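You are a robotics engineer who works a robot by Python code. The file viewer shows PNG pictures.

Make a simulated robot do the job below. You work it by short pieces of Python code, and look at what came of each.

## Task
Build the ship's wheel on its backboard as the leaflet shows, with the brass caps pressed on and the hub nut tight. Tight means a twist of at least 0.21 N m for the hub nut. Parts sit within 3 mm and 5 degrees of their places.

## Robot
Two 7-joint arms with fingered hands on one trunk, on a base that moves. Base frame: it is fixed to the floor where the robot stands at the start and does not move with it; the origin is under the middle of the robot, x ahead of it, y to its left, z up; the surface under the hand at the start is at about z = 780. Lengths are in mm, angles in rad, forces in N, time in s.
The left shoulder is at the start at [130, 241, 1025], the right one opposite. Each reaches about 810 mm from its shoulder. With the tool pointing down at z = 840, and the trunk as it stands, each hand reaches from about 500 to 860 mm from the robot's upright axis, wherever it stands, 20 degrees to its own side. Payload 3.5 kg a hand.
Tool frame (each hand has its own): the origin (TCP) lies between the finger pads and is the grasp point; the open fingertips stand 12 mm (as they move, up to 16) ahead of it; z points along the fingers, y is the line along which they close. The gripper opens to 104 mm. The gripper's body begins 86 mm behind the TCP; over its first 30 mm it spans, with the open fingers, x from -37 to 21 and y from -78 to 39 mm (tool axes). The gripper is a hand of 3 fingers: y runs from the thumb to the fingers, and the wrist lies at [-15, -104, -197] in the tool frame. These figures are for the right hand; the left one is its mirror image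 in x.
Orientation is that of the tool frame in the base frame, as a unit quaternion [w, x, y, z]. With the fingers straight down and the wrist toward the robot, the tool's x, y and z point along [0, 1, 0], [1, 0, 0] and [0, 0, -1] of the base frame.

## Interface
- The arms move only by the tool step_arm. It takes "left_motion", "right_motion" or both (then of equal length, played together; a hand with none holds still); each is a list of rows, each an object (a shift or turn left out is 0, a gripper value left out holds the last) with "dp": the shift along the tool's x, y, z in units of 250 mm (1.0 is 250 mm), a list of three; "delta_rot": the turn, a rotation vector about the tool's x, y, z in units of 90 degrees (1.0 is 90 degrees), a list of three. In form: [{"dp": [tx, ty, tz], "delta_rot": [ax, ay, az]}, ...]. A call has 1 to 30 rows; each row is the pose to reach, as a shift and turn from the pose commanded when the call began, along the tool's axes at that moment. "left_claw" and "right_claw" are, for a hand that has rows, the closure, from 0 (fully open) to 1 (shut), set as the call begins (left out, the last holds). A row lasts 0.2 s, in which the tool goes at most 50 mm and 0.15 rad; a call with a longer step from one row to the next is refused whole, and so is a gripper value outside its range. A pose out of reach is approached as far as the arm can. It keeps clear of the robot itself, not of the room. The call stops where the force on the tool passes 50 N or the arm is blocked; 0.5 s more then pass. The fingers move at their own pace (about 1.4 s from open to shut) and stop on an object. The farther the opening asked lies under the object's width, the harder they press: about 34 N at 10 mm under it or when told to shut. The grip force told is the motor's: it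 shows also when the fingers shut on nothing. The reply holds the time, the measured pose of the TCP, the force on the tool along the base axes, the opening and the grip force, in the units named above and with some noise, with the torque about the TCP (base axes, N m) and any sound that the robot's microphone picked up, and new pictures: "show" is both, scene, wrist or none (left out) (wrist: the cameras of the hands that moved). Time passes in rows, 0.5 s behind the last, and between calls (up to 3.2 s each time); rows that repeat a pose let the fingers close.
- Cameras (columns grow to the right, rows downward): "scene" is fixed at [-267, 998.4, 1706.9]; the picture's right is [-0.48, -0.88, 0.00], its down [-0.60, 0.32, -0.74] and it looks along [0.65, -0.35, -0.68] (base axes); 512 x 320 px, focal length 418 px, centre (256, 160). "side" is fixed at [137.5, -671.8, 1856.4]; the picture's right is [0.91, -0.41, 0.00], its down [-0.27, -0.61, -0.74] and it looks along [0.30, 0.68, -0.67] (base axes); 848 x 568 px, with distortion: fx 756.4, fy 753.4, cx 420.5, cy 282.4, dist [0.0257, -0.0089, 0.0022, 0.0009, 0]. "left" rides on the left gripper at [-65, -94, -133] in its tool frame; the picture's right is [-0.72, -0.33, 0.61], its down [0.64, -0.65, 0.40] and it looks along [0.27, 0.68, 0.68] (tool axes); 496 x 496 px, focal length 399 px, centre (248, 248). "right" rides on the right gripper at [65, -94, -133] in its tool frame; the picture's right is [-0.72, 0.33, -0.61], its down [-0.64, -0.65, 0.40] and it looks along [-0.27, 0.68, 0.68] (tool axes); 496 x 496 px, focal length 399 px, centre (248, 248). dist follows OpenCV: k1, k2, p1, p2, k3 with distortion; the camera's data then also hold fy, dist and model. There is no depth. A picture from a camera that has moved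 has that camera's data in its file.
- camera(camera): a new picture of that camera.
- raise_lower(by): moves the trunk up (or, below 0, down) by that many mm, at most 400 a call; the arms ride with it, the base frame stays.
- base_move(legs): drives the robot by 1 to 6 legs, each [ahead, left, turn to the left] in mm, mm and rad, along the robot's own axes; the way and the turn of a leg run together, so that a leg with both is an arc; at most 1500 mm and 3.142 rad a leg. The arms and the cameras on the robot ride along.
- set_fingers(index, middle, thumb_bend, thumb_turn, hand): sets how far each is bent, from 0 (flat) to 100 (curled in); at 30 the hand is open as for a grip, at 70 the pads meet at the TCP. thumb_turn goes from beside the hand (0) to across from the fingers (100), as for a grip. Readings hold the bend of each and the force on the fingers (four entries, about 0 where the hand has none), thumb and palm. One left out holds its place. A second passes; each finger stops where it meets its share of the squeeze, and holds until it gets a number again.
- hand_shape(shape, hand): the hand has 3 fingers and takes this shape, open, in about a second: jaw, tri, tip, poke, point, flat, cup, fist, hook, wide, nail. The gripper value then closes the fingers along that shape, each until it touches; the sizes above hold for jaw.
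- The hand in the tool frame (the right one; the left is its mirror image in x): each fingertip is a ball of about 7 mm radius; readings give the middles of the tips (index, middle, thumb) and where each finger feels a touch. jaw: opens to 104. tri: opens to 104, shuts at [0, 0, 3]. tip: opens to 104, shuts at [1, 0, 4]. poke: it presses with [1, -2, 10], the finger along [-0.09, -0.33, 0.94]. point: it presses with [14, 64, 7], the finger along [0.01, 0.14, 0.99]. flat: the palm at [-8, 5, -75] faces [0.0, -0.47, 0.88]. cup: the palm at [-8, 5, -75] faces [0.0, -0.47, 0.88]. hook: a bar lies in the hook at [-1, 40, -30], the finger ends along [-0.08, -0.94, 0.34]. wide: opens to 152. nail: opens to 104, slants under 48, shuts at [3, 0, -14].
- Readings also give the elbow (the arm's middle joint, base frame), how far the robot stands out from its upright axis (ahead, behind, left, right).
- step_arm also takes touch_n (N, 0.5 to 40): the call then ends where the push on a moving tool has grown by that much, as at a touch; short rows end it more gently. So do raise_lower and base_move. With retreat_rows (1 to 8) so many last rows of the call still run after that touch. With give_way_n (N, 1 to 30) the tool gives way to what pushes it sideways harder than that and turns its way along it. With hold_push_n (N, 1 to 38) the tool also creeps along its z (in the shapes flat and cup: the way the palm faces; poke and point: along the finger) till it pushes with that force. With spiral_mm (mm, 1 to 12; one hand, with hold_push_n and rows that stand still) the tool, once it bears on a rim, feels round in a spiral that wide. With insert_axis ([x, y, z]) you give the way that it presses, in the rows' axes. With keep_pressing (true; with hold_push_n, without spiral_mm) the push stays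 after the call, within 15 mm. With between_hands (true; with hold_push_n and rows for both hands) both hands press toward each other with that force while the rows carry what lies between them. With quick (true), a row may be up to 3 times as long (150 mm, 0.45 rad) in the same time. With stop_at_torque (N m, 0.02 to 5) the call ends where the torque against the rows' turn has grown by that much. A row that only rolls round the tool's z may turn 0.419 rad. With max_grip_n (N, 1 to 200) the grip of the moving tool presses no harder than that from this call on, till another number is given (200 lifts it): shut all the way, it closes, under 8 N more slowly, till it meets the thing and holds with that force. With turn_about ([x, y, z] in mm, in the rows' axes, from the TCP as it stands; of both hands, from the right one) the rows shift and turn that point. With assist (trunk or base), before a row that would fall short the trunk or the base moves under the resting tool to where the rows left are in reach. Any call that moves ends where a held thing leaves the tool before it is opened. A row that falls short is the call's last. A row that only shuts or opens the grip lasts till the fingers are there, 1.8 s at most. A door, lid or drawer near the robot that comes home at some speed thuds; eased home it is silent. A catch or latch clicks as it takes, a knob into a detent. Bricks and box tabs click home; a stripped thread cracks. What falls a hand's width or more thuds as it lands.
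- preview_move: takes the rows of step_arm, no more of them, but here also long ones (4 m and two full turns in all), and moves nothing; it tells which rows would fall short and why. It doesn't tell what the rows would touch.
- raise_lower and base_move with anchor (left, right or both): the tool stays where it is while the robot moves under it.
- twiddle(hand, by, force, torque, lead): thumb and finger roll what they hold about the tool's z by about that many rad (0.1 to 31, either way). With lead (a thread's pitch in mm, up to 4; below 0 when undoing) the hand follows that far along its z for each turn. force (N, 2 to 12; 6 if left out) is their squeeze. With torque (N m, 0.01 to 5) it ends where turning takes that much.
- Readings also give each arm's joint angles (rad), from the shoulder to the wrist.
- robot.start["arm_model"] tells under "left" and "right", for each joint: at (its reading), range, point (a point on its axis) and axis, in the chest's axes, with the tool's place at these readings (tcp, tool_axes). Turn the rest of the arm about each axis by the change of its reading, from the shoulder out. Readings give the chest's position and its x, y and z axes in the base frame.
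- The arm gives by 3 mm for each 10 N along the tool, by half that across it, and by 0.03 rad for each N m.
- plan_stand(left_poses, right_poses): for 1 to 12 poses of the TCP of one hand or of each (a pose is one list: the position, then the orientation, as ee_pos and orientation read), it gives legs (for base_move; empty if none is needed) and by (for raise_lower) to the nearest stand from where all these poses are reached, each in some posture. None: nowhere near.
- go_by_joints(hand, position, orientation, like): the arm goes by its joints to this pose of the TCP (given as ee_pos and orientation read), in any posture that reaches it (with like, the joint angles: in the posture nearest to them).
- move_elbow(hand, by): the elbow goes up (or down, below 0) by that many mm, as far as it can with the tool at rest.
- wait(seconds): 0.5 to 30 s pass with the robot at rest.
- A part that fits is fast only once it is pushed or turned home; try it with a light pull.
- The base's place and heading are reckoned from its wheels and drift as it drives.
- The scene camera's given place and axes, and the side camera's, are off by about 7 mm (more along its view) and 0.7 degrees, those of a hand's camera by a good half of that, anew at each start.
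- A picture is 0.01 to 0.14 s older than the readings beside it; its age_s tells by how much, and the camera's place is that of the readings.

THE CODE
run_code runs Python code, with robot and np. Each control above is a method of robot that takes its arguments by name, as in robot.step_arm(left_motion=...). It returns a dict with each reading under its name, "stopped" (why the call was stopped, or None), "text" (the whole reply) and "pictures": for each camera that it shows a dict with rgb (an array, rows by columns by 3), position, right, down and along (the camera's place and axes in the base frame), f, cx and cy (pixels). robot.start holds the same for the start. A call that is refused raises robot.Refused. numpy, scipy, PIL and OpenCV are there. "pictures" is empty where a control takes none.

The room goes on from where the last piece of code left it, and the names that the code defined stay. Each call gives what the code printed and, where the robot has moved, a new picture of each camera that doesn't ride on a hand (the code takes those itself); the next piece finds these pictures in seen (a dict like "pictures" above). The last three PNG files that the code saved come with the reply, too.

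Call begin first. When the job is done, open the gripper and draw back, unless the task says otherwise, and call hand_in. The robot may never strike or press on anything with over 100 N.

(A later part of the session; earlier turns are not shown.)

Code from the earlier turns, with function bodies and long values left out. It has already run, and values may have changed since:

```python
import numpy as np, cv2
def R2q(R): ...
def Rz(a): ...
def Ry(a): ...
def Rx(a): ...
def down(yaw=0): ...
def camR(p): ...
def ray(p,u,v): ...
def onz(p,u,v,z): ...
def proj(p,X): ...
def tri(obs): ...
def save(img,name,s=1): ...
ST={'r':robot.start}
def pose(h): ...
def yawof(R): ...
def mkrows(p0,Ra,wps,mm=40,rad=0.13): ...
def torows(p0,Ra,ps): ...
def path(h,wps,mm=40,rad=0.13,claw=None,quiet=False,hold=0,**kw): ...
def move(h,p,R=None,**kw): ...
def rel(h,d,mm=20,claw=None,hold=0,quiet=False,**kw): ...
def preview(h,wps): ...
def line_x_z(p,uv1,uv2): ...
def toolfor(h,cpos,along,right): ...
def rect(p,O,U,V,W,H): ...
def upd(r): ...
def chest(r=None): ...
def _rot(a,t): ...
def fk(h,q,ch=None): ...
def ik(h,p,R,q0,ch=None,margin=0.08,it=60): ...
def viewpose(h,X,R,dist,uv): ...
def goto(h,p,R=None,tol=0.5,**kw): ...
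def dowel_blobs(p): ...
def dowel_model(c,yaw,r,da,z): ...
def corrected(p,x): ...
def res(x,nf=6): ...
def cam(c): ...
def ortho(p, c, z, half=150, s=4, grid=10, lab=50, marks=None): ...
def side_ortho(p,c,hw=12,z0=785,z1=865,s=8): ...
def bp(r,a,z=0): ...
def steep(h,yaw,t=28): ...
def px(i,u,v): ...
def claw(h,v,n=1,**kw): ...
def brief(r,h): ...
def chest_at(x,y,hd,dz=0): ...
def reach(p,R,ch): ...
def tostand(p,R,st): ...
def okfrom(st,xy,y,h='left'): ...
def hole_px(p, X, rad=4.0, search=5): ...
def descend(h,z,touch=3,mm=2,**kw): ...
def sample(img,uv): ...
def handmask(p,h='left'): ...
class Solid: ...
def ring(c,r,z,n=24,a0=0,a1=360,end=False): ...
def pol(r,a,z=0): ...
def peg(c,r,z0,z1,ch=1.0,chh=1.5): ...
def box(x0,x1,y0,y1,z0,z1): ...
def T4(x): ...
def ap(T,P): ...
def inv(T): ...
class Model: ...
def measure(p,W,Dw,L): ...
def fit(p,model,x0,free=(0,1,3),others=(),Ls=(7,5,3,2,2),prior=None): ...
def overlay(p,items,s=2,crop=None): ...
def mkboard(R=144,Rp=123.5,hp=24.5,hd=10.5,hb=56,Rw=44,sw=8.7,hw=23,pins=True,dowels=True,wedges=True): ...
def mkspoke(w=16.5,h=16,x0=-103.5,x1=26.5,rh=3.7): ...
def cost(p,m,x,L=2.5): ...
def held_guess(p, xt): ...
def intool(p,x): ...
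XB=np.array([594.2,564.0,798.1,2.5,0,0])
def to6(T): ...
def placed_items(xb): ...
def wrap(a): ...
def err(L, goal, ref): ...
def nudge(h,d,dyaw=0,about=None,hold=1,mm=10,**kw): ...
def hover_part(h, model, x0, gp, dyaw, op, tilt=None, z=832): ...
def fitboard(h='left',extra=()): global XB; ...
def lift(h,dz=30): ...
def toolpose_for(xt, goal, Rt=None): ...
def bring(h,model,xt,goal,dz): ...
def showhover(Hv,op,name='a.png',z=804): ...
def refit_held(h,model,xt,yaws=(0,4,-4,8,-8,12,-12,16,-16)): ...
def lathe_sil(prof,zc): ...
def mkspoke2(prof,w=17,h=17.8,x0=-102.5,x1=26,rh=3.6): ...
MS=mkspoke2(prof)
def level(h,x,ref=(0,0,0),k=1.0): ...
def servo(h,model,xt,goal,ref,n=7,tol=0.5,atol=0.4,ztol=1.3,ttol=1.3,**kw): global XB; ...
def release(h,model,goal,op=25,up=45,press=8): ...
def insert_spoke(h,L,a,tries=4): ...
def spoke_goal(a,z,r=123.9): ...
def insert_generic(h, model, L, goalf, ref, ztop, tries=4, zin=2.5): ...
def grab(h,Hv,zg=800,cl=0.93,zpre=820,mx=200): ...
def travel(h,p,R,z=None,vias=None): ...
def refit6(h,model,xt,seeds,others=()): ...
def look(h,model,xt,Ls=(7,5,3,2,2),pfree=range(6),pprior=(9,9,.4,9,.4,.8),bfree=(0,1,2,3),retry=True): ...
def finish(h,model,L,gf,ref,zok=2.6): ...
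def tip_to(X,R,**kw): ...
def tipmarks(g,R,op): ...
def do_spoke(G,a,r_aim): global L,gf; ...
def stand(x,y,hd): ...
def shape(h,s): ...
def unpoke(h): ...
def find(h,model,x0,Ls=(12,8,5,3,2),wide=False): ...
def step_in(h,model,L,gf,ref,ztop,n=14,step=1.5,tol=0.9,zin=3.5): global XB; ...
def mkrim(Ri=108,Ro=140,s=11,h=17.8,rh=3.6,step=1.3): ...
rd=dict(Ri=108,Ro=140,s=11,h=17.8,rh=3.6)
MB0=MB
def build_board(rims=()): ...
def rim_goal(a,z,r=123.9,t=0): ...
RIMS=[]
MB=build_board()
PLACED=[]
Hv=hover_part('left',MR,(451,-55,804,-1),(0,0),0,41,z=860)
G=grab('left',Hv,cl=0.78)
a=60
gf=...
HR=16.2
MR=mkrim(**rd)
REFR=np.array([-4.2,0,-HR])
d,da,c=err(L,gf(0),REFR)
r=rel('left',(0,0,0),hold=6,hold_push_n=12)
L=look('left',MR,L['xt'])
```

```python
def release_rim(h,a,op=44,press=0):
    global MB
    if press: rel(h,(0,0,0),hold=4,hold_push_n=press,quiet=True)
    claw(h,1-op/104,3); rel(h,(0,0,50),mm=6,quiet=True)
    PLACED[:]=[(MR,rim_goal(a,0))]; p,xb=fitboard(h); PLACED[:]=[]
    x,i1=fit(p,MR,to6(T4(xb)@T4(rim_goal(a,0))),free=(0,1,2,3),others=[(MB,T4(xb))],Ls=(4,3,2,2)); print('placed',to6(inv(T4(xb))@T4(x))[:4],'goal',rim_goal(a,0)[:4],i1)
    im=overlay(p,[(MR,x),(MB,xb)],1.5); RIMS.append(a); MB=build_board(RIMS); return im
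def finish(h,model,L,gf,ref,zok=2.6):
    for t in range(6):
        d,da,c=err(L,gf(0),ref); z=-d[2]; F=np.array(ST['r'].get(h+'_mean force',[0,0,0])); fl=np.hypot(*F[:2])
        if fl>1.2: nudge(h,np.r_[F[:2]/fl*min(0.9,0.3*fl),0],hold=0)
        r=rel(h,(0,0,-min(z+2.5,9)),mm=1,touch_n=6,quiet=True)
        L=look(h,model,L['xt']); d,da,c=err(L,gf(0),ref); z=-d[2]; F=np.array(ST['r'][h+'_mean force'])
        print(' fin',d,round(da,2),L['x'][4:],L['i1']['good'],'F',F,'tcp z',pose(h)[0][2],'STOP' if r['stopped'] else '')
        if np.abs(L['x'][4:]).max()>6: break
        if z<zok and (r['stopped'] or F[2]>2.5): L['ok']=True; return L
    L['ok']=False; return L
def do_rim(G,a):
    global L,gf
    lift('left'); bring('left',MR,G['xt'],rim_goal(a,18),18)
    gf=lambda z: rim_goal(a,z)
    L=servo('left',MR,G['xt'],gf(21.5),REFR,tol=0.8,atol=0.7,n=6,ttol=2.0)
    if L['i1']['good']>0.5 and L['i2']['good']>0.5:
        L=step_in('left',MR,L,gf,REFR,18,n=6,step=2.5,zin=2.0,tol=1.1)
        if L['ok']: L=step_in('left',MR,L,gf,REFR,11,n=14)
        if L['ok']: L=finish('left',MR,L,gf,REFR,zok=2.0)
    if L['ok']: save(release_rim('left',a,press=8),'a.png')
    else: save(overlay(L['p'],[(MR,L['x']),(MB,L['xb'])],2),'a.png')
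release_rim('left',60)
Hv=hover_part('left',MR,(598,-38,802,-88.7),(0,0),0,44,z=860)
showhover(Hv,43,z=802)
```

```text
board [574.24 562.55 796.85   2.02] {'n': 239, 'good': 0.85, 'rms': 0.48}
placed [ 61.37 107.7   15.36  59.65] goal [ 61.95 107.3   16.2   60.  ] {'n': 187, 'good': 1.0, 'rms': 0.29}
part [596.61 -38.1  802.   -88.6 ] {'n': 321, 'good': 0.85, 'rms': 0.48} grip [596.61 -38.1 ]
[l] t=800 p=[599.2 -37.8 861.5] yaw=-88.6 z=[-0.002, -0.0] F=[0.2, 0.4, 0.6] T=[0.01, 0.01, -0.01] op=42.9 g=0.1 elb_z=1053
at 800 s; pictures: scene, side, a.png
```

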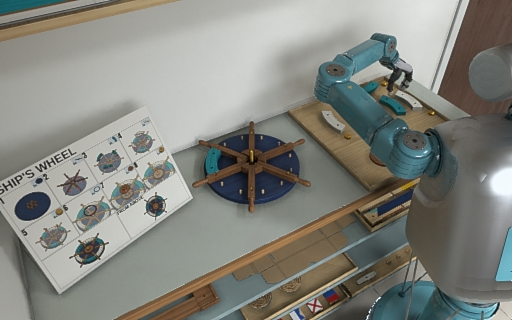

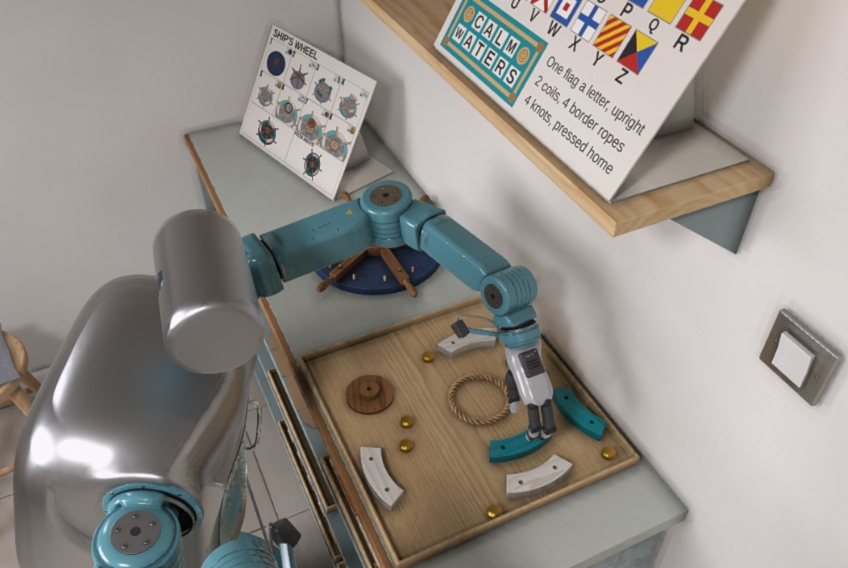

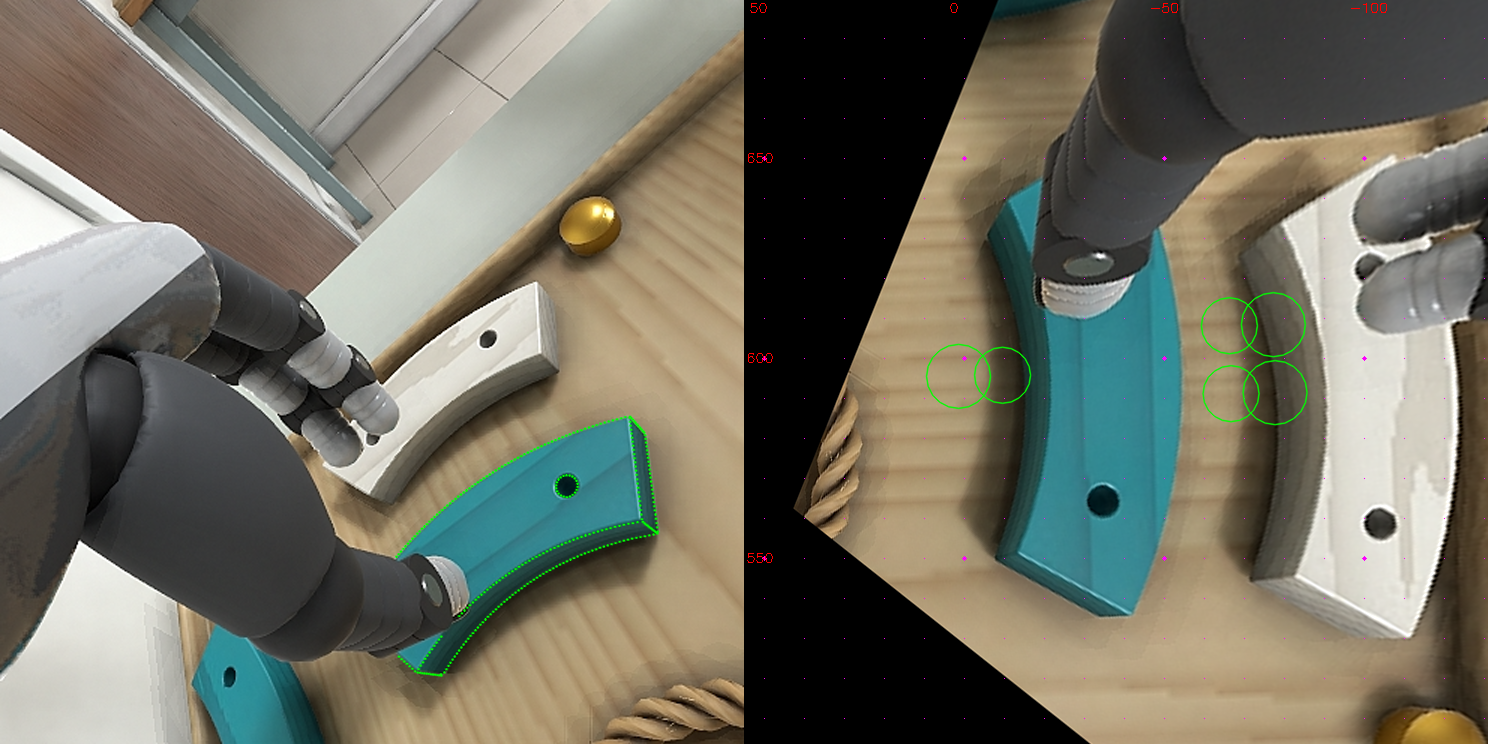

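```python
goto('left',(Hv['g'][0],Hv['g'][1],835),Hv['R'])
G=grab('left',Hv,cl=0.79,zg=799.5); a=-60
if G: do_rim(G,a)
```

```text
[l] t=807 p=[598.3 -38.5 800.7] yaw=-88.6 z=[0.0, 0.0] F=[-0.4, 0.2, 0.1] T=[0.01, -0.03, -0.02] op=42.9 g=0.0 elb_z=1029  
[l] t=808 p=[598.2 -38.5 800.6] yaw=-88.6 z=[-0.002, -0.0] F=[1.0, 0.4, -0.2] T=[-0.01, -0.02, 0.03] op=26.5 g=14.6 elb_z=1029  
[10.1, 6.0, 0.0, 0.0, 16.3, 0.0]
held [  -1.12    0.73   -0.46   89.76   -1.86 -179.32] {'n': 240, 'good': 0.89, 'rms': 0.38}
[l] t=818 p=[639.1 457.9 848.6] yaw=-58.3 z=[-0.003, -0.005] F=[-0.4, -1.0, -0.8] T=[0.01, 0.02, -0.01] op=27.3 g=18.3 elb_z=1011  
 err [  1.78   1.36 -17.  ] 0.93 tilt [1.71 0.2 ] 0.93 0.28 257 board [573.64 564.23 795.63   2.37]
bad fit
at 818 s; pictures: scene, side, a.png
```

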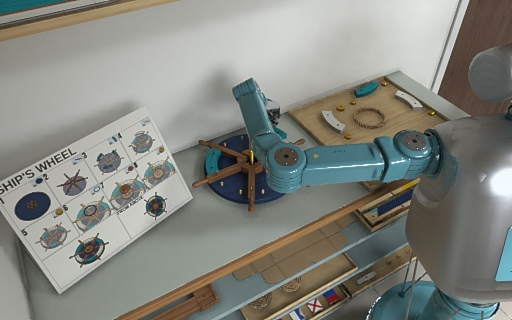

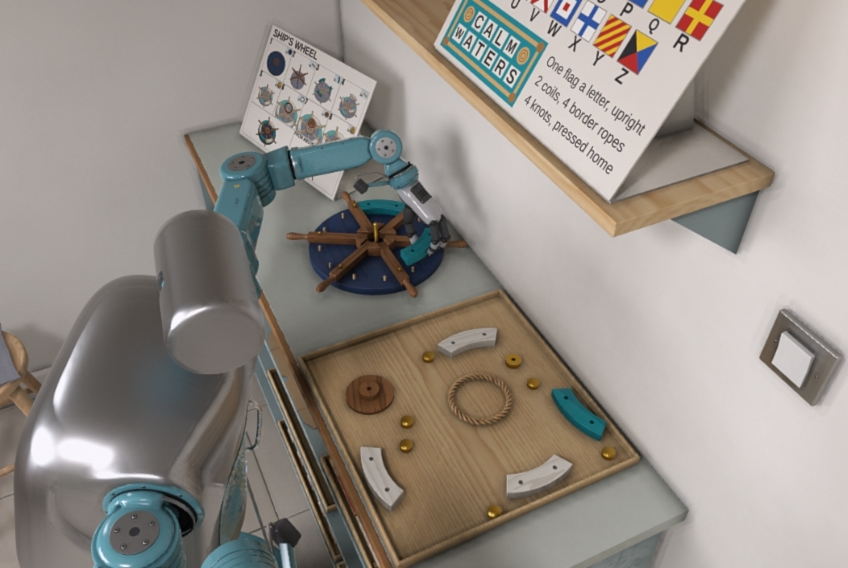

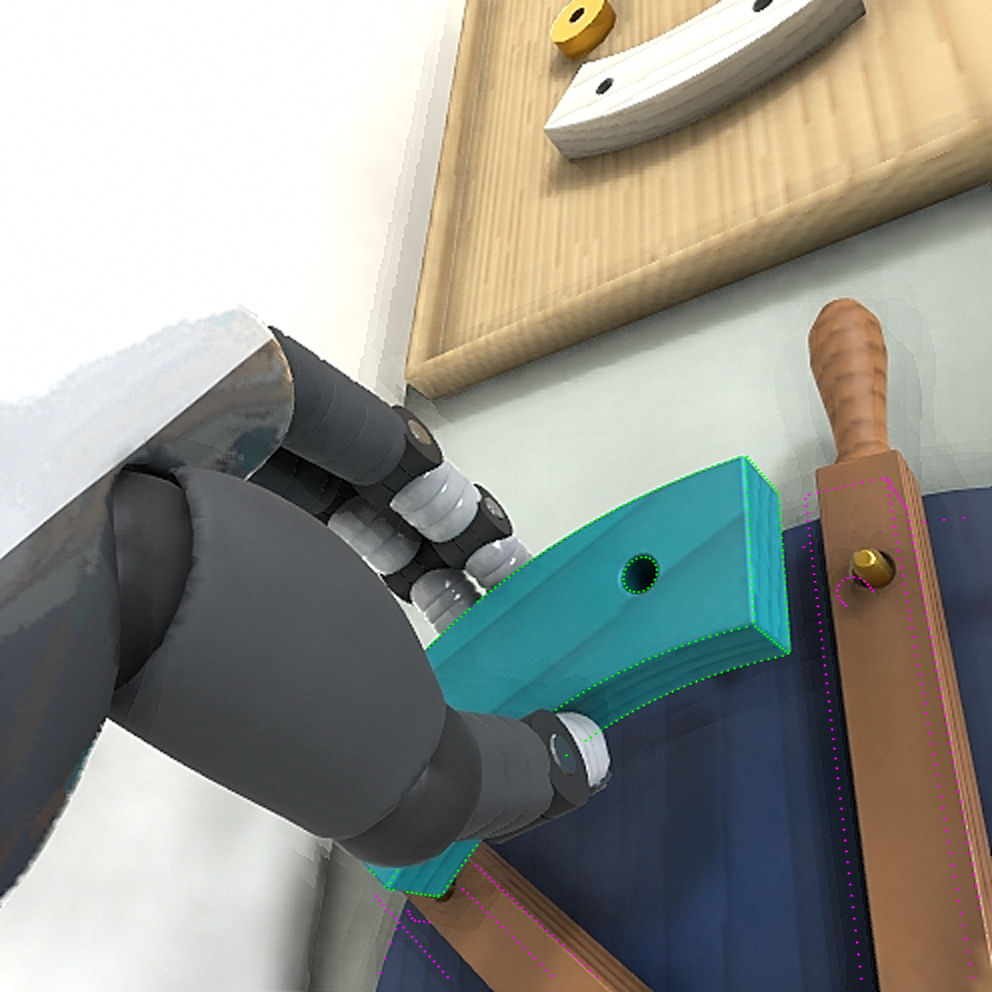

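```python
def build_board(rims=()):
    so=list(MB0.solids); occ=[]; cur=list(MB0.curves)
    for k in range(6):
        T_=T4(spoke_goal(30+60*k,0,123.7)); so.append(Solid(ap(T_,MS.solids[0].V))); occ.append(Solid(ap(T_,MS.occl[0].V)))
        for f in MS.curves[1:]: cur.append((lambda f,T_: (lambda cam: ap(T_,f(ap(inv(T_),cam)))))(f,T_))
    for a_ in rims:
        T_=T4(rim_goal(a_,0)); cur+=[ap(T_,C) for C in MR.curves]; occ+=[Solid(ap(T_,o.V)) for o in MR.occl]
    return Model(so,cur,occl=occ,step=1.8)
MB=build_board(RIMS)
def board_in(p,oth,bfree=(0,1,2,3)):
    best=None
    for dx,dy in [(0,0),(-4,0),(0,-4),(4,0),(0,4),(-4,-4),(4,4),(-4,4),(4,-4),(-8,0),(0,-8),(8,0),(0,8)]:
        xb,i2=fit(p,MB,XB+[dx,dy,0,0,0,0],free=(0,1,3),others=oth,Ls=(9,6,4)); xb,i2=fit(p,MB,xb,free=bfree,others=oth,Ls=(3,2,2))
        if best is None or i2['good']>best[1]['good']: best=(xb,i2)
        if i2['good']>0.68: break
    return best
def look(h,model,xt,Ls=(7,5,3,2,2),pfree=range(6),pprior=(9,9,.4,9,.4,.8),bfree=(0,1,2,3),retry=True):
    upd(robot.wait(seconds=0.5)); p=cam(h); p['hand']=h
    x0=held_guess(p,xt); ob_=[(MB,T4(XB))] if x0[2]-XB[2]<40 else []
    x,i1=fit(p,model,x0,free=(0,1,3),Ls=Ls[:3],others=ob_); x,i1=fit(p,model,x,free=pfree,Ls=Ls[2:],prior=pprior,others=ob_)
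    if i1['good']<0.72 and retry:
        for ry,rz in [(0,0),(3,0),(-3,0),(0,4),(0,-4),(6,0),(-6,0)]:
            Tz=np.eye(4); Tz[:3,:3]=Rz(rz)@Ry(ry); Tz[:3,3]=np.array([0,0,4])-Tz[:3,:3]@[0,0,4]
            y,j=fit(p,model,held_guess(p,Tz@xt),free=range(6),Ls=(9,6,4,3,2),prior=(2,2,.5,2,1,.5),others=ob_)
            if j['good']>i1['good']+0.05: x,i1=y,j
            if i1['good']>0.8: break
    xb,i2=board_in(p,[(model,T4(x))]+placed_items(XB),bfree)
    return dict(p=p,x=x,xb=xb,rel=to6(inv(T4(xb))@T4(x)),xt=intool(p,x),i1=i1,i2=i2)
def fitboard(h='left'):
    global XB
    upd(robot.wait(seconds=0.5)); p=cam(h); p['hand']=h
    xb,i2=board_in(p,placed_items(XB)); print('board',xb[:4],i2)
    if i2['good']>0.6: XB=xb.copy()
    return p,xb
def seat_rim(xt,a):
    global L,gf
    gf=lambda z: rim_goal(a,z)
    L=servo('left',MR,xt,gf(21.5),REFR,tol=0.8,atol=0.7,n=6,ttol=2.0)
    if L['i1']['good']>0.5 and L['i2']['good']>0.5:
        L=step_in('left',MR,L,gf,REFR,18,n=6,step=2.5,zin=2.0,tol=1.1)
        if L['ok']: L=step_in('left',MR,L,gf,REFR,11,n=14)
        if L['ok']: L=finish('left',MR,L,gf,REFR,zok=2.0)
    if L['ok']: save(release_rim('left',a,press=8),'a.png')
    else: save(overlay(L['p'],[(MR,L['x']),(MB,L['xb'])],2),'a.png')
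def do_rim(G,a):
    lift('left'); bring('left',MR,G['xt'],rim_goal(a,18),18); seat_rim(G['xt'],a)
seat_rim(L['xt'],a)
```

```text
err [ -1.31  -4.44 -15.07] 0.83 tilt [1.68 0.24] 0.93 0.9 301 board [570.7  558.53 797.59   2.29]
 err [-1.04 -1.1  -0.91] 0.35 tilt [2.08 0.78] 0.89 0.94 314 board [570.88 558.99 796.05   2.28]
 err [ 1.02 -0.07 -0.04] 1.18 tilt [-0.77 -0.08] 0.93 0.93 296 board [569.99 558.04 795.96   2.19]
 err [ 0.07  0.58 -0.01] -0.33 tilt [-0.77 -0.83] 0.89 0.9 317 board [571.47 559.86 796.95   2.2 ]
 st [ -0.43  -0.44 -18.99] -0.25 [-0.8 -0.8] 0.89 [ 0.15 -0.32 -0.41] 830.5
 st [ -0.19  -0.43 -16.06] -0.23 [-0.74 -0.86] 0.89 [-0.01  0.11 -0.73] 827.7
 st [ -0.5   -0.48 -13.65] -0.29 [-0.9  -0.77] 0.88 [ 0.   -0.01 -0.05] 825.8
in
 st [  0.     0.28 -12.08] 0.19 [-0.96 -0.71] 0.93 [ 0.2   0.04 -0.12] 824.0
 st [  0.42  -0.32 -10.8 ] 0.94 [-1.23  0.28] 0.92 [-0.36  0.67 -0.23] 823.4
 st [ 0.42 -0.25 -9.79] -0.62 [-1.44 -1.7 ] 0.93 [0.11 0.7  0.63] 820.8
 st [ 0.25 -0.41 -7.21] -0.38 [-1.33 -1.11] 0.94 [-0.75  1.13 -0.26] 818.9
in
 fin [ 0.06 -0.25 -0.32] -0.44 [-0.    0.24] 0.93 F [-1.76  1.25  3.86] tcp z 811.0 
board [571.82 558.74 796.04   2.07] {'n': 292, 'good': 0.87, 'rms': 0.39}
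placed [  61.76 -107.3    15.72  -59.88] goal [  61.95 -107.3    16.2   -60.  ] {'n': 231, 'good': 0.99, 'rms': 0.29}
at 840 s; pictures: scene, side, a.png
```

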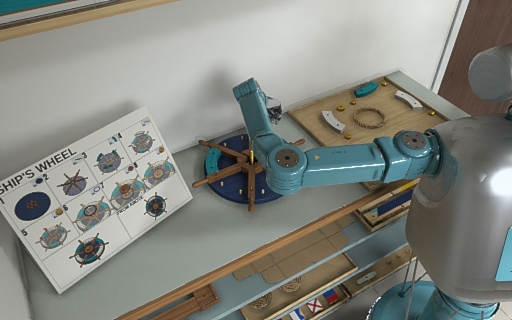

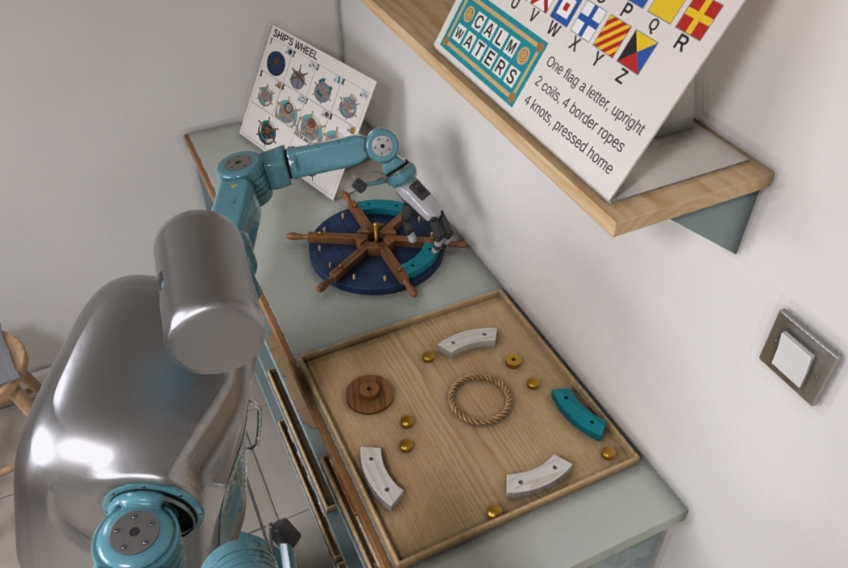

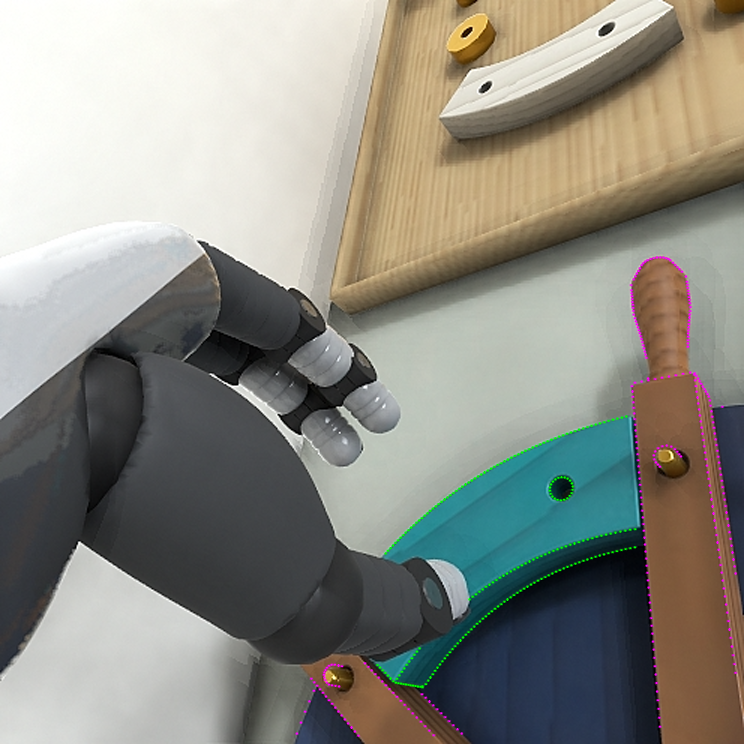

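```python
claw('left',1-42/104,2); travel('left',(705,-20,860),down(4))
p,x,i1=find('left',MR,(716,-21,802,186),wide=True); print(x,i1)
Hv=dict(p=p,x=x,g=x[:3].copy(),R=down(x[3]-180),model=MR); showhover(Hv,41,z=802)
```

```text
[719.55 -19.06 802.   190.6    0.     0.  ] {'n': 269, 'good': 0.99, 'rms': 0.24}
at 849 s; pictures: scene, side, a.png
```

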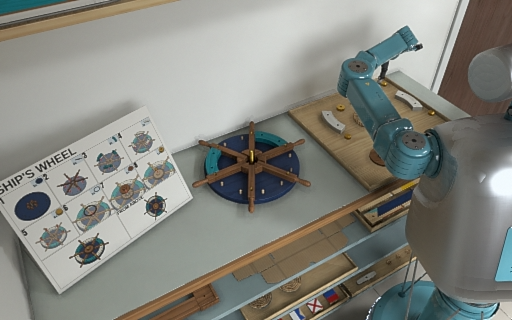

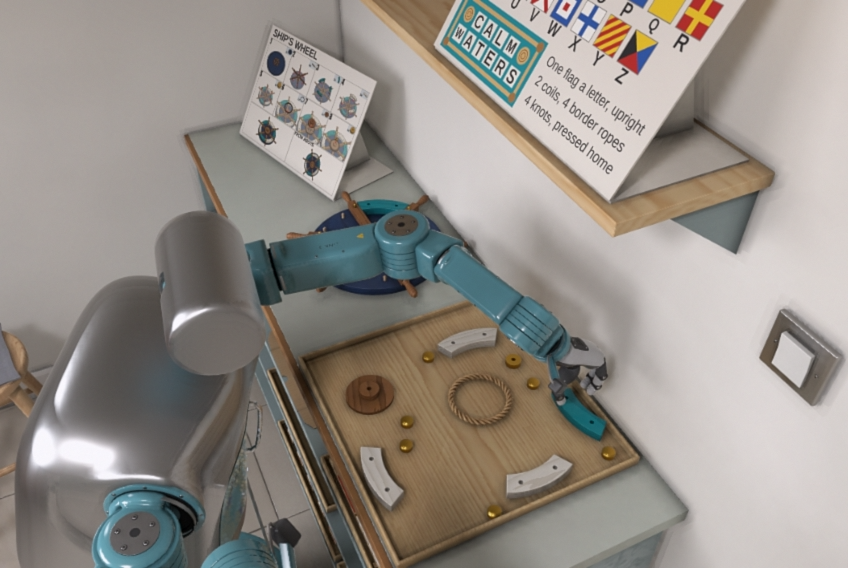

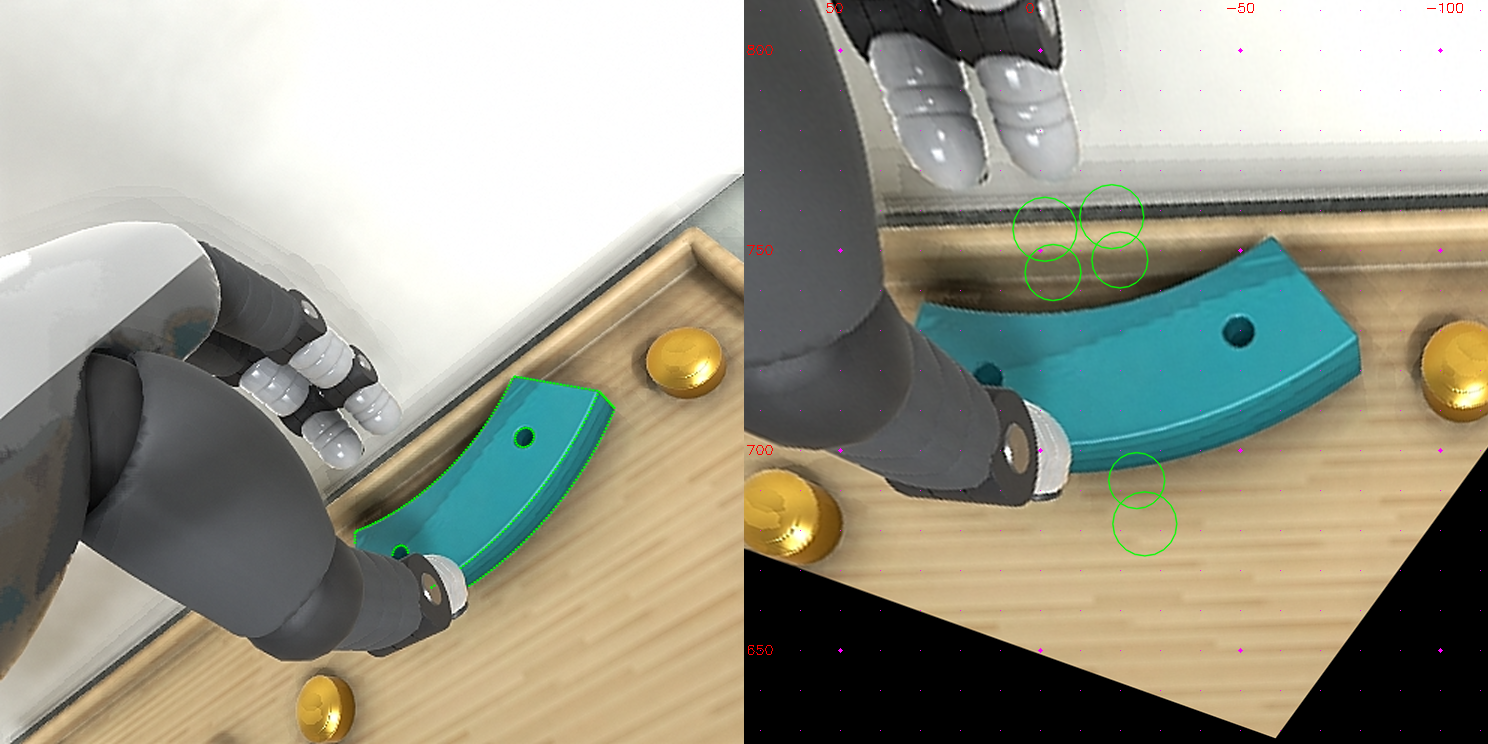

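```python
Rq=down(5)
goto('left',(717.5,-17,835),Rq); goto('left',(717.5,-17,820),Rq,mm=8)
r=descend('left',807,touch=2,mm=1); print(r.get('left_touch'))
r=rel('left',(-8,0,-2),mm=1,touch_n=5); print(r.get('left_touch'))
r=rel('left',(-17,0,-2),mm=1,touch_n=5); print(r.get('left_touch'))
r=rel('left',(2,0,0),quiet=True); r=rel('left',(0,0,50),mm=8,quiet=True)
p,x,i1=find('left',MR,(698,-19,802,186),wide=True); print(x,i1)
Hv=hover_part('left',MR,x,(0,0),-180,44,z=860); showhover(Hv,43,z=802)
```

```text
[l] t=856 p=[717.2 -14.5 808.2] yaw=5.1 z=[0.003, -0.003] F=[0.7, 0.5, 0.7] T=[0.0, 0.0, -0.01] op=42.5 g=0.0 elb_z=1017  
None
[l] t=858 p=[708.9 -15.9 803.8] yaw=4.9 z=[0.003, -0.003] F=[0.7, 0.0, -0.3] T=[-0.01, 0.01, 0.02] op=42.5 g=0.0 elb_z=1019  
None
[l] t=862 p=[692.  -14.7 803.6] yaw=4.9 z=[0.003, -0.003] F=[0.0, 0.0, -0.9] T=[0.0, 0.0, 0.03] op=42.5 g=0.0 elb_z=1015  
None
[698.71 -22.21 802.   194.28   0.     0.  ] {'n': 274, 'good': 0.99, 'rms': 0.4}
part [697.76 -24.98 802.   194.36] {'n': 273, 'good': 1.0, 'rms': 0.38} grip [697.76 -24.98]
[l] t=870 p=[699.7 -23.2 859.2] yaw=14.5 z=[0.006, 0.001] F=[-0.9, -0.3, 0.4] T=[0.01, 0.0, -0.01] op=43.8 g=0.1 elb_z=1041
at 870 s; pictures: scene, side, a.png
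```

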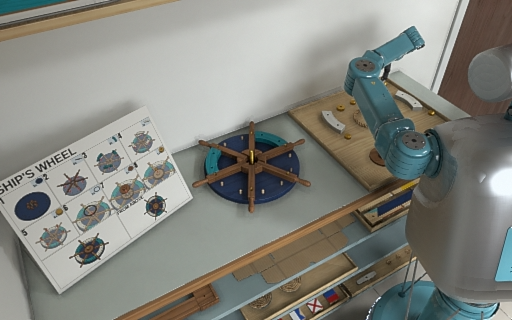

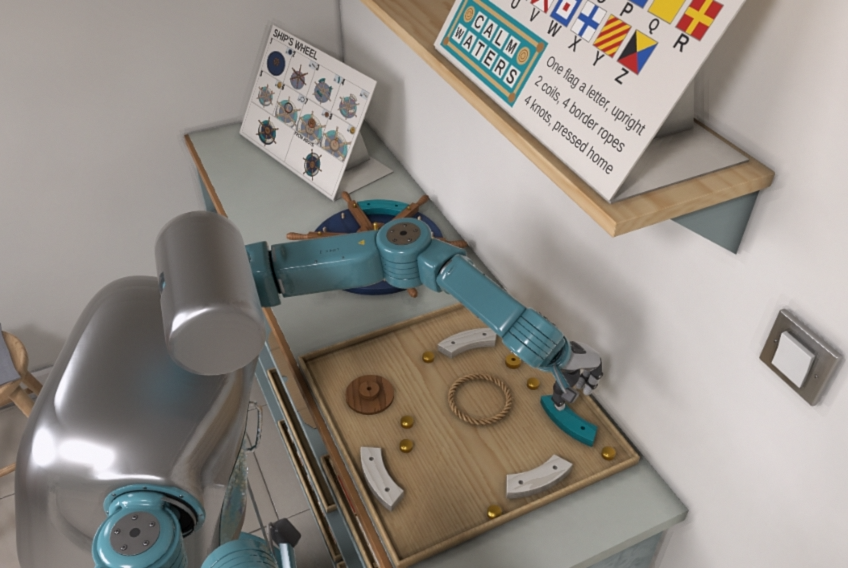

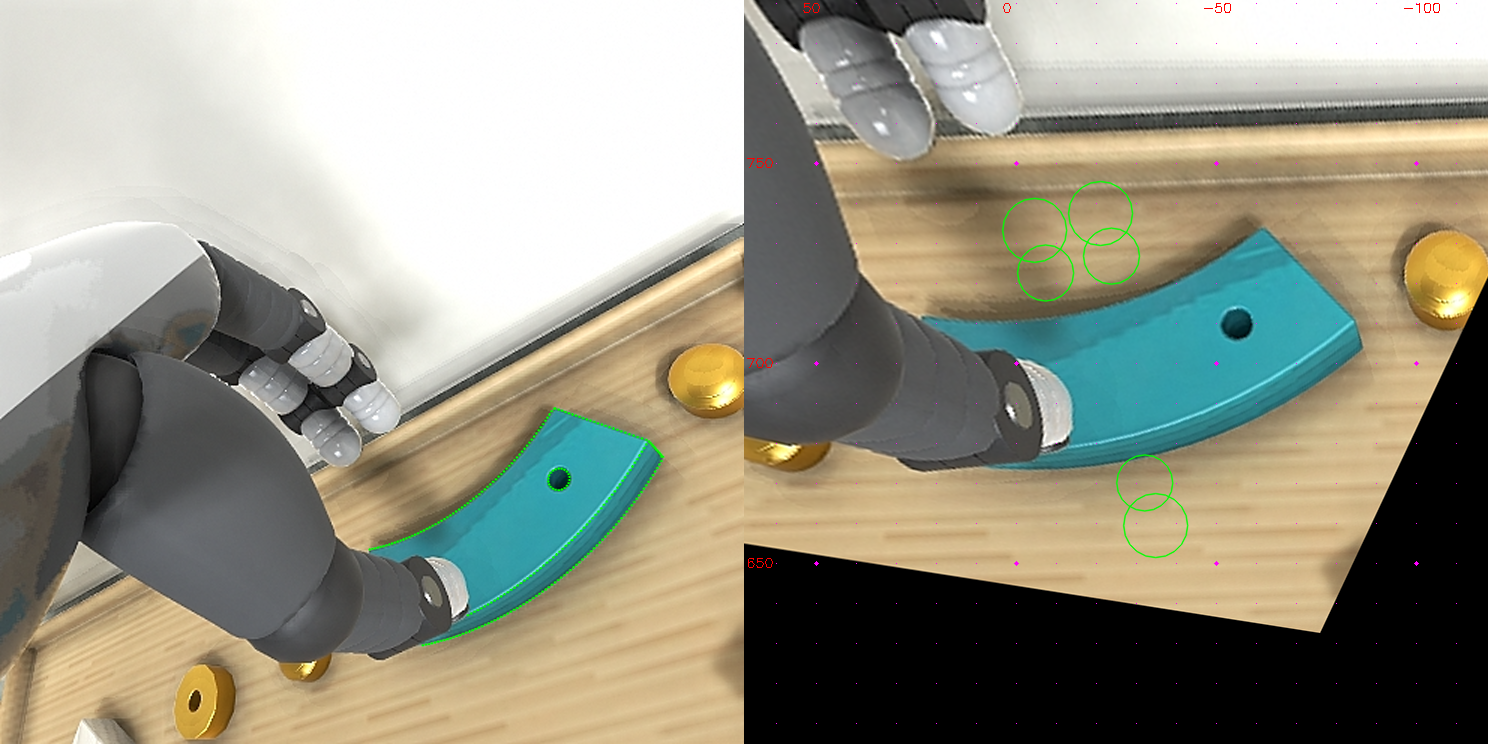

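```python
goto('left',(Hv['g'][0],Hv['g'][1],835),Hv['R'])
G=grab('left',Hv,cl=0.79,zg=799.5); a=180
XB[:3]=[571,562,797]
if G: do_rim(G,a)
```

```text
[l] t=876 p=[698.5 -25.1 798.2] yaw=14.1 z=[0.003, -0.002] F=[-0.1, -0.2, 0.2] T=[0.0, 0.01, -0.02] op=43.8 g=0.1 elb_z=1013  
[l] t=878 p=[698.6 -25.  798.2] yaw=14.1 z=[0.003, -0.002] F=[0.6, 0.1, 0.1] T=[-0.02, -0.02, 0.01] op=27.3 g=20.9 elb_z=1013  
[13.8, 8.5, 0.1, 0.0, 22.4, 0.0]
held [   0.07   -0.38   -3.71  -89.35    0.54 -179.99] {'n': 188, 'good': 0.97, 'rms': 0.26}
[l] t=888 p=[446.7 558.1 845.6] yaw=2.9 z=[0.003, 0.0] F=[-0.2, 0.1, 0.0] T=[0.01, 0.0, 0.01] op=28.8 g=23.3 elb_z=844  
 err [ -0.42  -1.67 -14.6 ] -1.6 tilt [-0.9   0.31] 0.99 0.78 1572 board [570.31 563.   797.6    1.96]
 err [-1.37 -1.63 -9.24] -0.01 tilt [-1.01  0.1 ] 0.99 0.77 1583 board [569.33 562.36 797.25   1.85]
 err [-1.39 -1.64 -9.23] -0.03 tilt [-1.03  0.08] 0.98 0.76 1578 board [569.25 562.47 797.22   1.85]
 err [-2.51 -1.61 -7.84] 2.39 tilt [-1.11  0.28] 0.99 0.72 1580 board [569.98 561.56 796.95   1.89]
 err [-2.53 -1.35 -7.83] 3.03 tilt [-1.26  0.56] 0.99 0.73 1574 board [569.99 561.53 796.95   1.89]
 err [-2.16 -0.55 -7.27] 0.24 tilt [-1.53  0.8 ] 0.98 0.74 1559 board [568.73 561.48 796.27   1.91]
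 st [ -3.06  -0.02 -27.58] 0.28 [-1.45  0.79] 0.99 [ 0.14 -0.61 -0.72] 836.5
 st [ -2.52  -0.98 -26.69] 0.25 [-1.44  0.9 ] 0.99 [ 0.33 -0.11 -0.43] 836.5
 st [ -2.69  -0.83 -26.87] 0.23 [-1.95  0.52] 0.98 [-0.06 -0.22 -0.35] 836.6
 st [ -2.71  -0.59 -25.29] 0.33 [-2.17  1.27] 0.99 [-0.05  0.04 -0.2 ] 834.7
 st [ -3.28  -0.38 -24.82] 0.35 [-2.16  1.24] 0.97 [ 0.18 -0.25 -0.48] 833.8
 st [ -3.59  -0.36 -24.32] 0.39 [-2.19  1.32] 0.99 [ 0.29  0.05 -0.89] 834.0
at 899 s; pictures: scene, side, a.png
```

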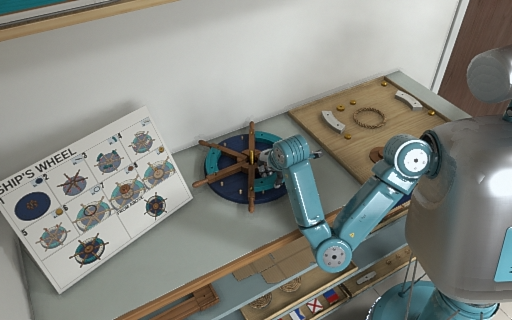

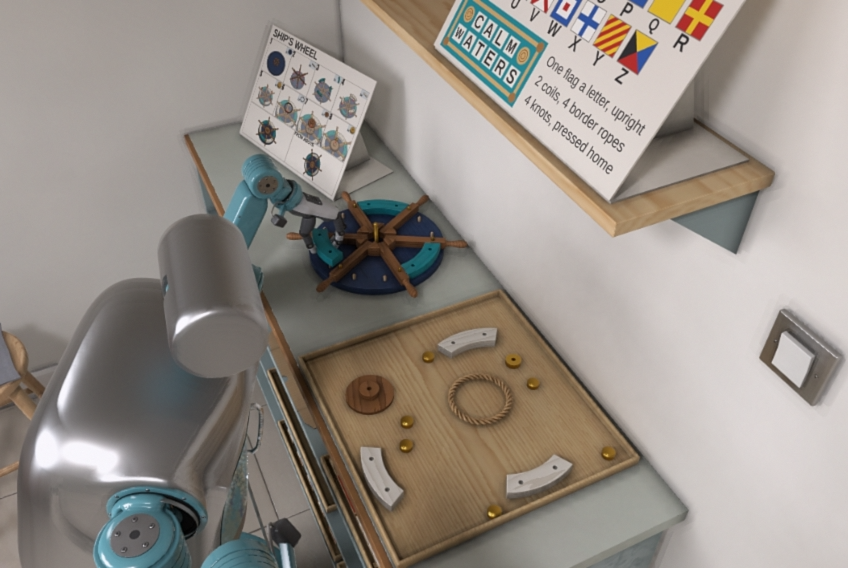

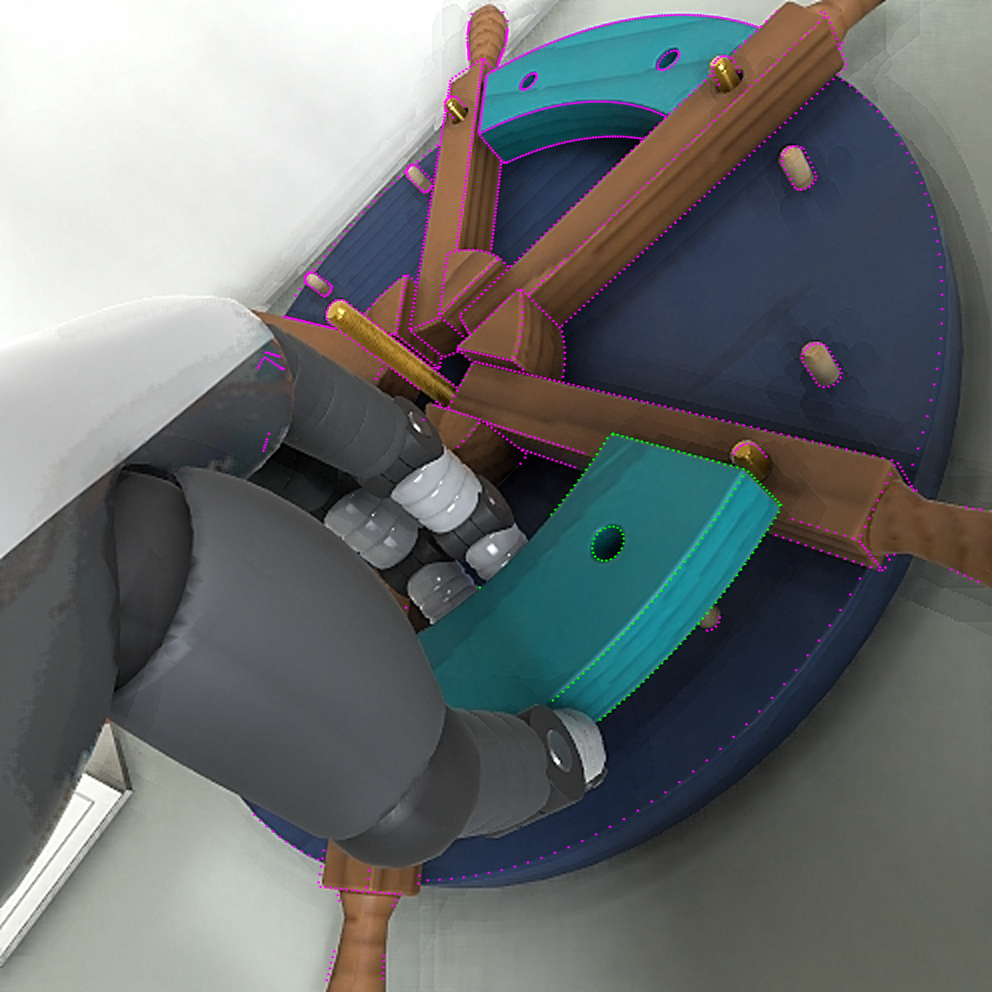

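```python
r=ST['r']; print(r['left_elbow'],r['left_joint angles'],r['chest position'],r['robot x, y, heading'])
r=rel('left',(0,0,70),mm=10); print(r['text'][-500:]); print(r['left_elbow'],r['left_joint angles'])
r=upd(robot.move_elbow(hand='left',by=150)); brief(r,'left'); print(r['left_elbow'],r['left_joint angles'])
```

```text
[193.2, 539.5, 805.0] [2.957, 2.559, -1.557, 2.313, 1.175, -1.955, 0.005] [100.2, 104.3, 1014.6] [-6.5, 150.8, -0.432]
[l] t=901 p=[450.1 557.9 902.9] yaw=2.6 z=[-0.021, -0.005] F=[-0.2, -1.3, 0.2] T=[-0.03, 0.0, 0.01] op=28.9 g=24.2 elb_z=877  
gertips: [[5.8, 58.0, 2.5], [-10.9, 59.3, 4.0], [-0.9, -59.6, 2.6]]
right_joint angles: [1.873, 1.377, -0.539, 2.082, 1.559, -2.014, 0.766]
right_elbow: [-40.0, -419.4, 1029.7]
left joints allow a turn about the tool's z of: [3.316, -3.316]
trunk travel left (down, up): [-110.0, 644.0]
robot x, y, heading: [-6.5, 150.8, -0.432]
stands out: [505.0, 240.0, 605.0, 604.0]
chest position: [100.3, 103.0, 1015.1]
chest axes: [[0.8577, -0.3964, -0.3275], [0.4195, 0.9078, 0.0], [0.2973, -0.1373, 0.9449]]
[188.0, 583.9, 877.3] [2.688, 2.36, -1.346, 2.253, 1.408, -1.915, 0.197]
[l] t=902 p=[450.2 557.7 902.7] yaw=2.6 z=[-0.025, -0.001] F=[1.1, 0.1, 0.3] T=[0.0, 0.03, 0.02] op=29.1 g=24.0 elb_z=1026  
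[84.3, 583.7, 1025.8] [1.883, 2.559, -1.203, 2.253, 1.688, -1.227, 0.215]
at 902 s; pictures: scene, side
```

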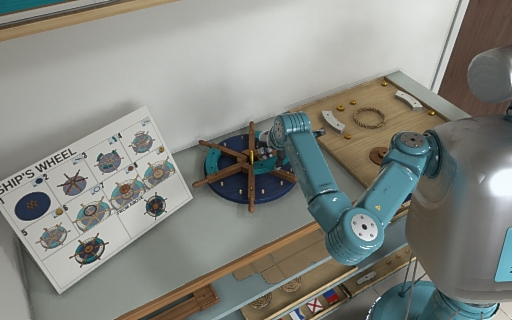

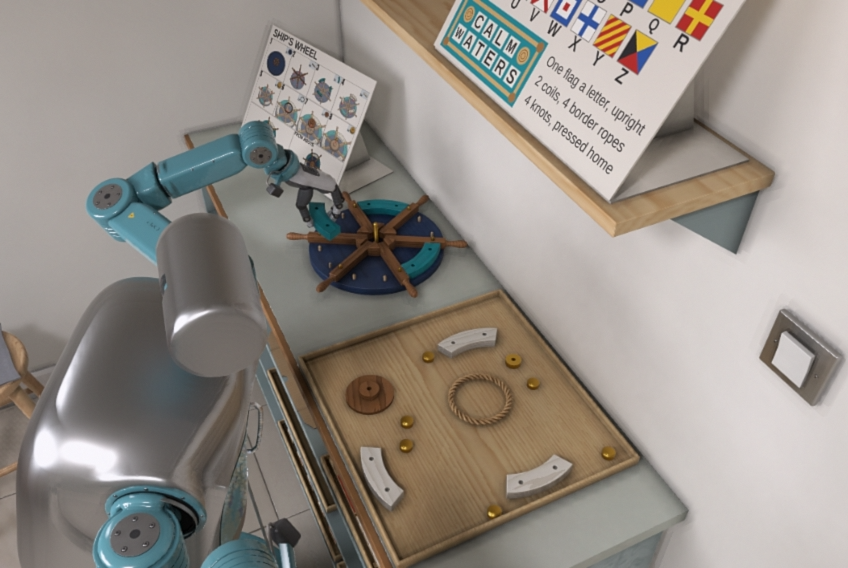

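```python
r=upd(robot.base_move(legs=[[0,0,float(np.radians(22))]],anchor='left')); brief(r,'left'); print(r['robot x, y, heading'],r['left_joint angles'],r['left_elbow'],r['right_ee_pos'])
xt=L['xt']; p0_,R0_=pose('left')
t,R=toolpose_for(xt,rim_goal(a,36)); print(preview('left',[(t,R),(t-[0,0,36],R)])['text'][:200])
goto('left',t,R,mm=15); print(ST['r']['left_joint angles'],ST['r']['left_elbow'])
seat_rim(xt,a)
```

```text
[l] t=906 p=[457.3 549.  903.6] yaw=1.6 z=[-0.024, -0.002] F=[0.0, 0.3, 0.2] T=[0.03, -0.01, -0.03] op=29.1 g=24.6 elb_z=1038  
[-8.8, 155.2, -0.066] [1.655, 1.84, -0.993, 2.292, 1.497, -1.258, 0.614] [113.3, 685.1, 1038.0] [396.6, -276.9, 1051.0]
every row is in reach
left fingertips at the last pose, as now bent (base frame): [[467.0, 551.0, 806.0], [469.0, 569.0, 807.0], [424.0, 556.0, 808.0]]
[1.573, 1.944, -1.171, 2.372, 1.346, -1.033, 0.672] [90.7, 679.0, 1046.2]
 err [  1.2    0.19 -14.11] 0.5 tilt [-2.2   1.08] 0.98 0.78 1570 board [569.25 561.16 797.4    1.86]
 err [-0.83  0.97 -0.71] -0.04 tilt [-0.04  0.12] 0.99 0.74 1538 board [569.35 561.43 797.81   1.77]
 err [ 0.26  0.44 -1.3 ] -0.13 tilt [-0.22 -0.1 ] 0.98 0.75 1519 board [570.22 561.18 796.2    1.81]
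 st [ -0.19  -0.06 -19.24] -0.06 [-0.13  0.  ] 0.99 [ 0.06  0.02 -0.2 ] 829.7
 st [  0.19  -0.16 -17.53] -0.95 [-0.01 -0.06] 0.95 [-0.12 -0.27 -0.47] 827.0
 st [  0.23  -0.19 -15.88] -0.4 [-0.11 -0.05] 0.98 [ 0.    0.09 -0.32] 826.0
in
 st [  0.14  -0.44 -13.05] 0.28 [-0.21 -0.01] 0.96 [ 0.22  0.39 -0.11] 823.6
 st [  0.19  -0.67 -11.86] 0.17 [-0.33 -0.19] 0.95 [ 0.17  0.03 -0.32] 821.3
 st [-0.13  0.25 -9.78] -0.32 [-0.1  -1.34] 0.94 [2.54 0.61 1.11] 819.1
 st [ 0.07  0.36 -8.15] -0.21 [-0.27 -1.22] 0.91 [ 0.92 -0.31  0.38] 816.9
 st [-0.13  0.25 -6.99] 0.06 [-0.17  0.14] 0.93 [ 2.1  -0.01  0.51] 817.0
in
 fin [-1.34 -0.17 -0.52] -0.12 [-0.18  0.14] 0.94 F [-0.81 -0.52  5.01] tcp z 810.0 
board [569.77 560.65 797.26   1.9 ] {'n': 1613, 'good': 0.76, 'rms': 0.46}
placed [-122.38    0.38   16.25 -179.98] goal [-123.9    0.    16.2  180. ] {'n': 188, 'good': 1.0, 'rms': 0.22}
at 930 s; pictures: scene, side, a.png
```

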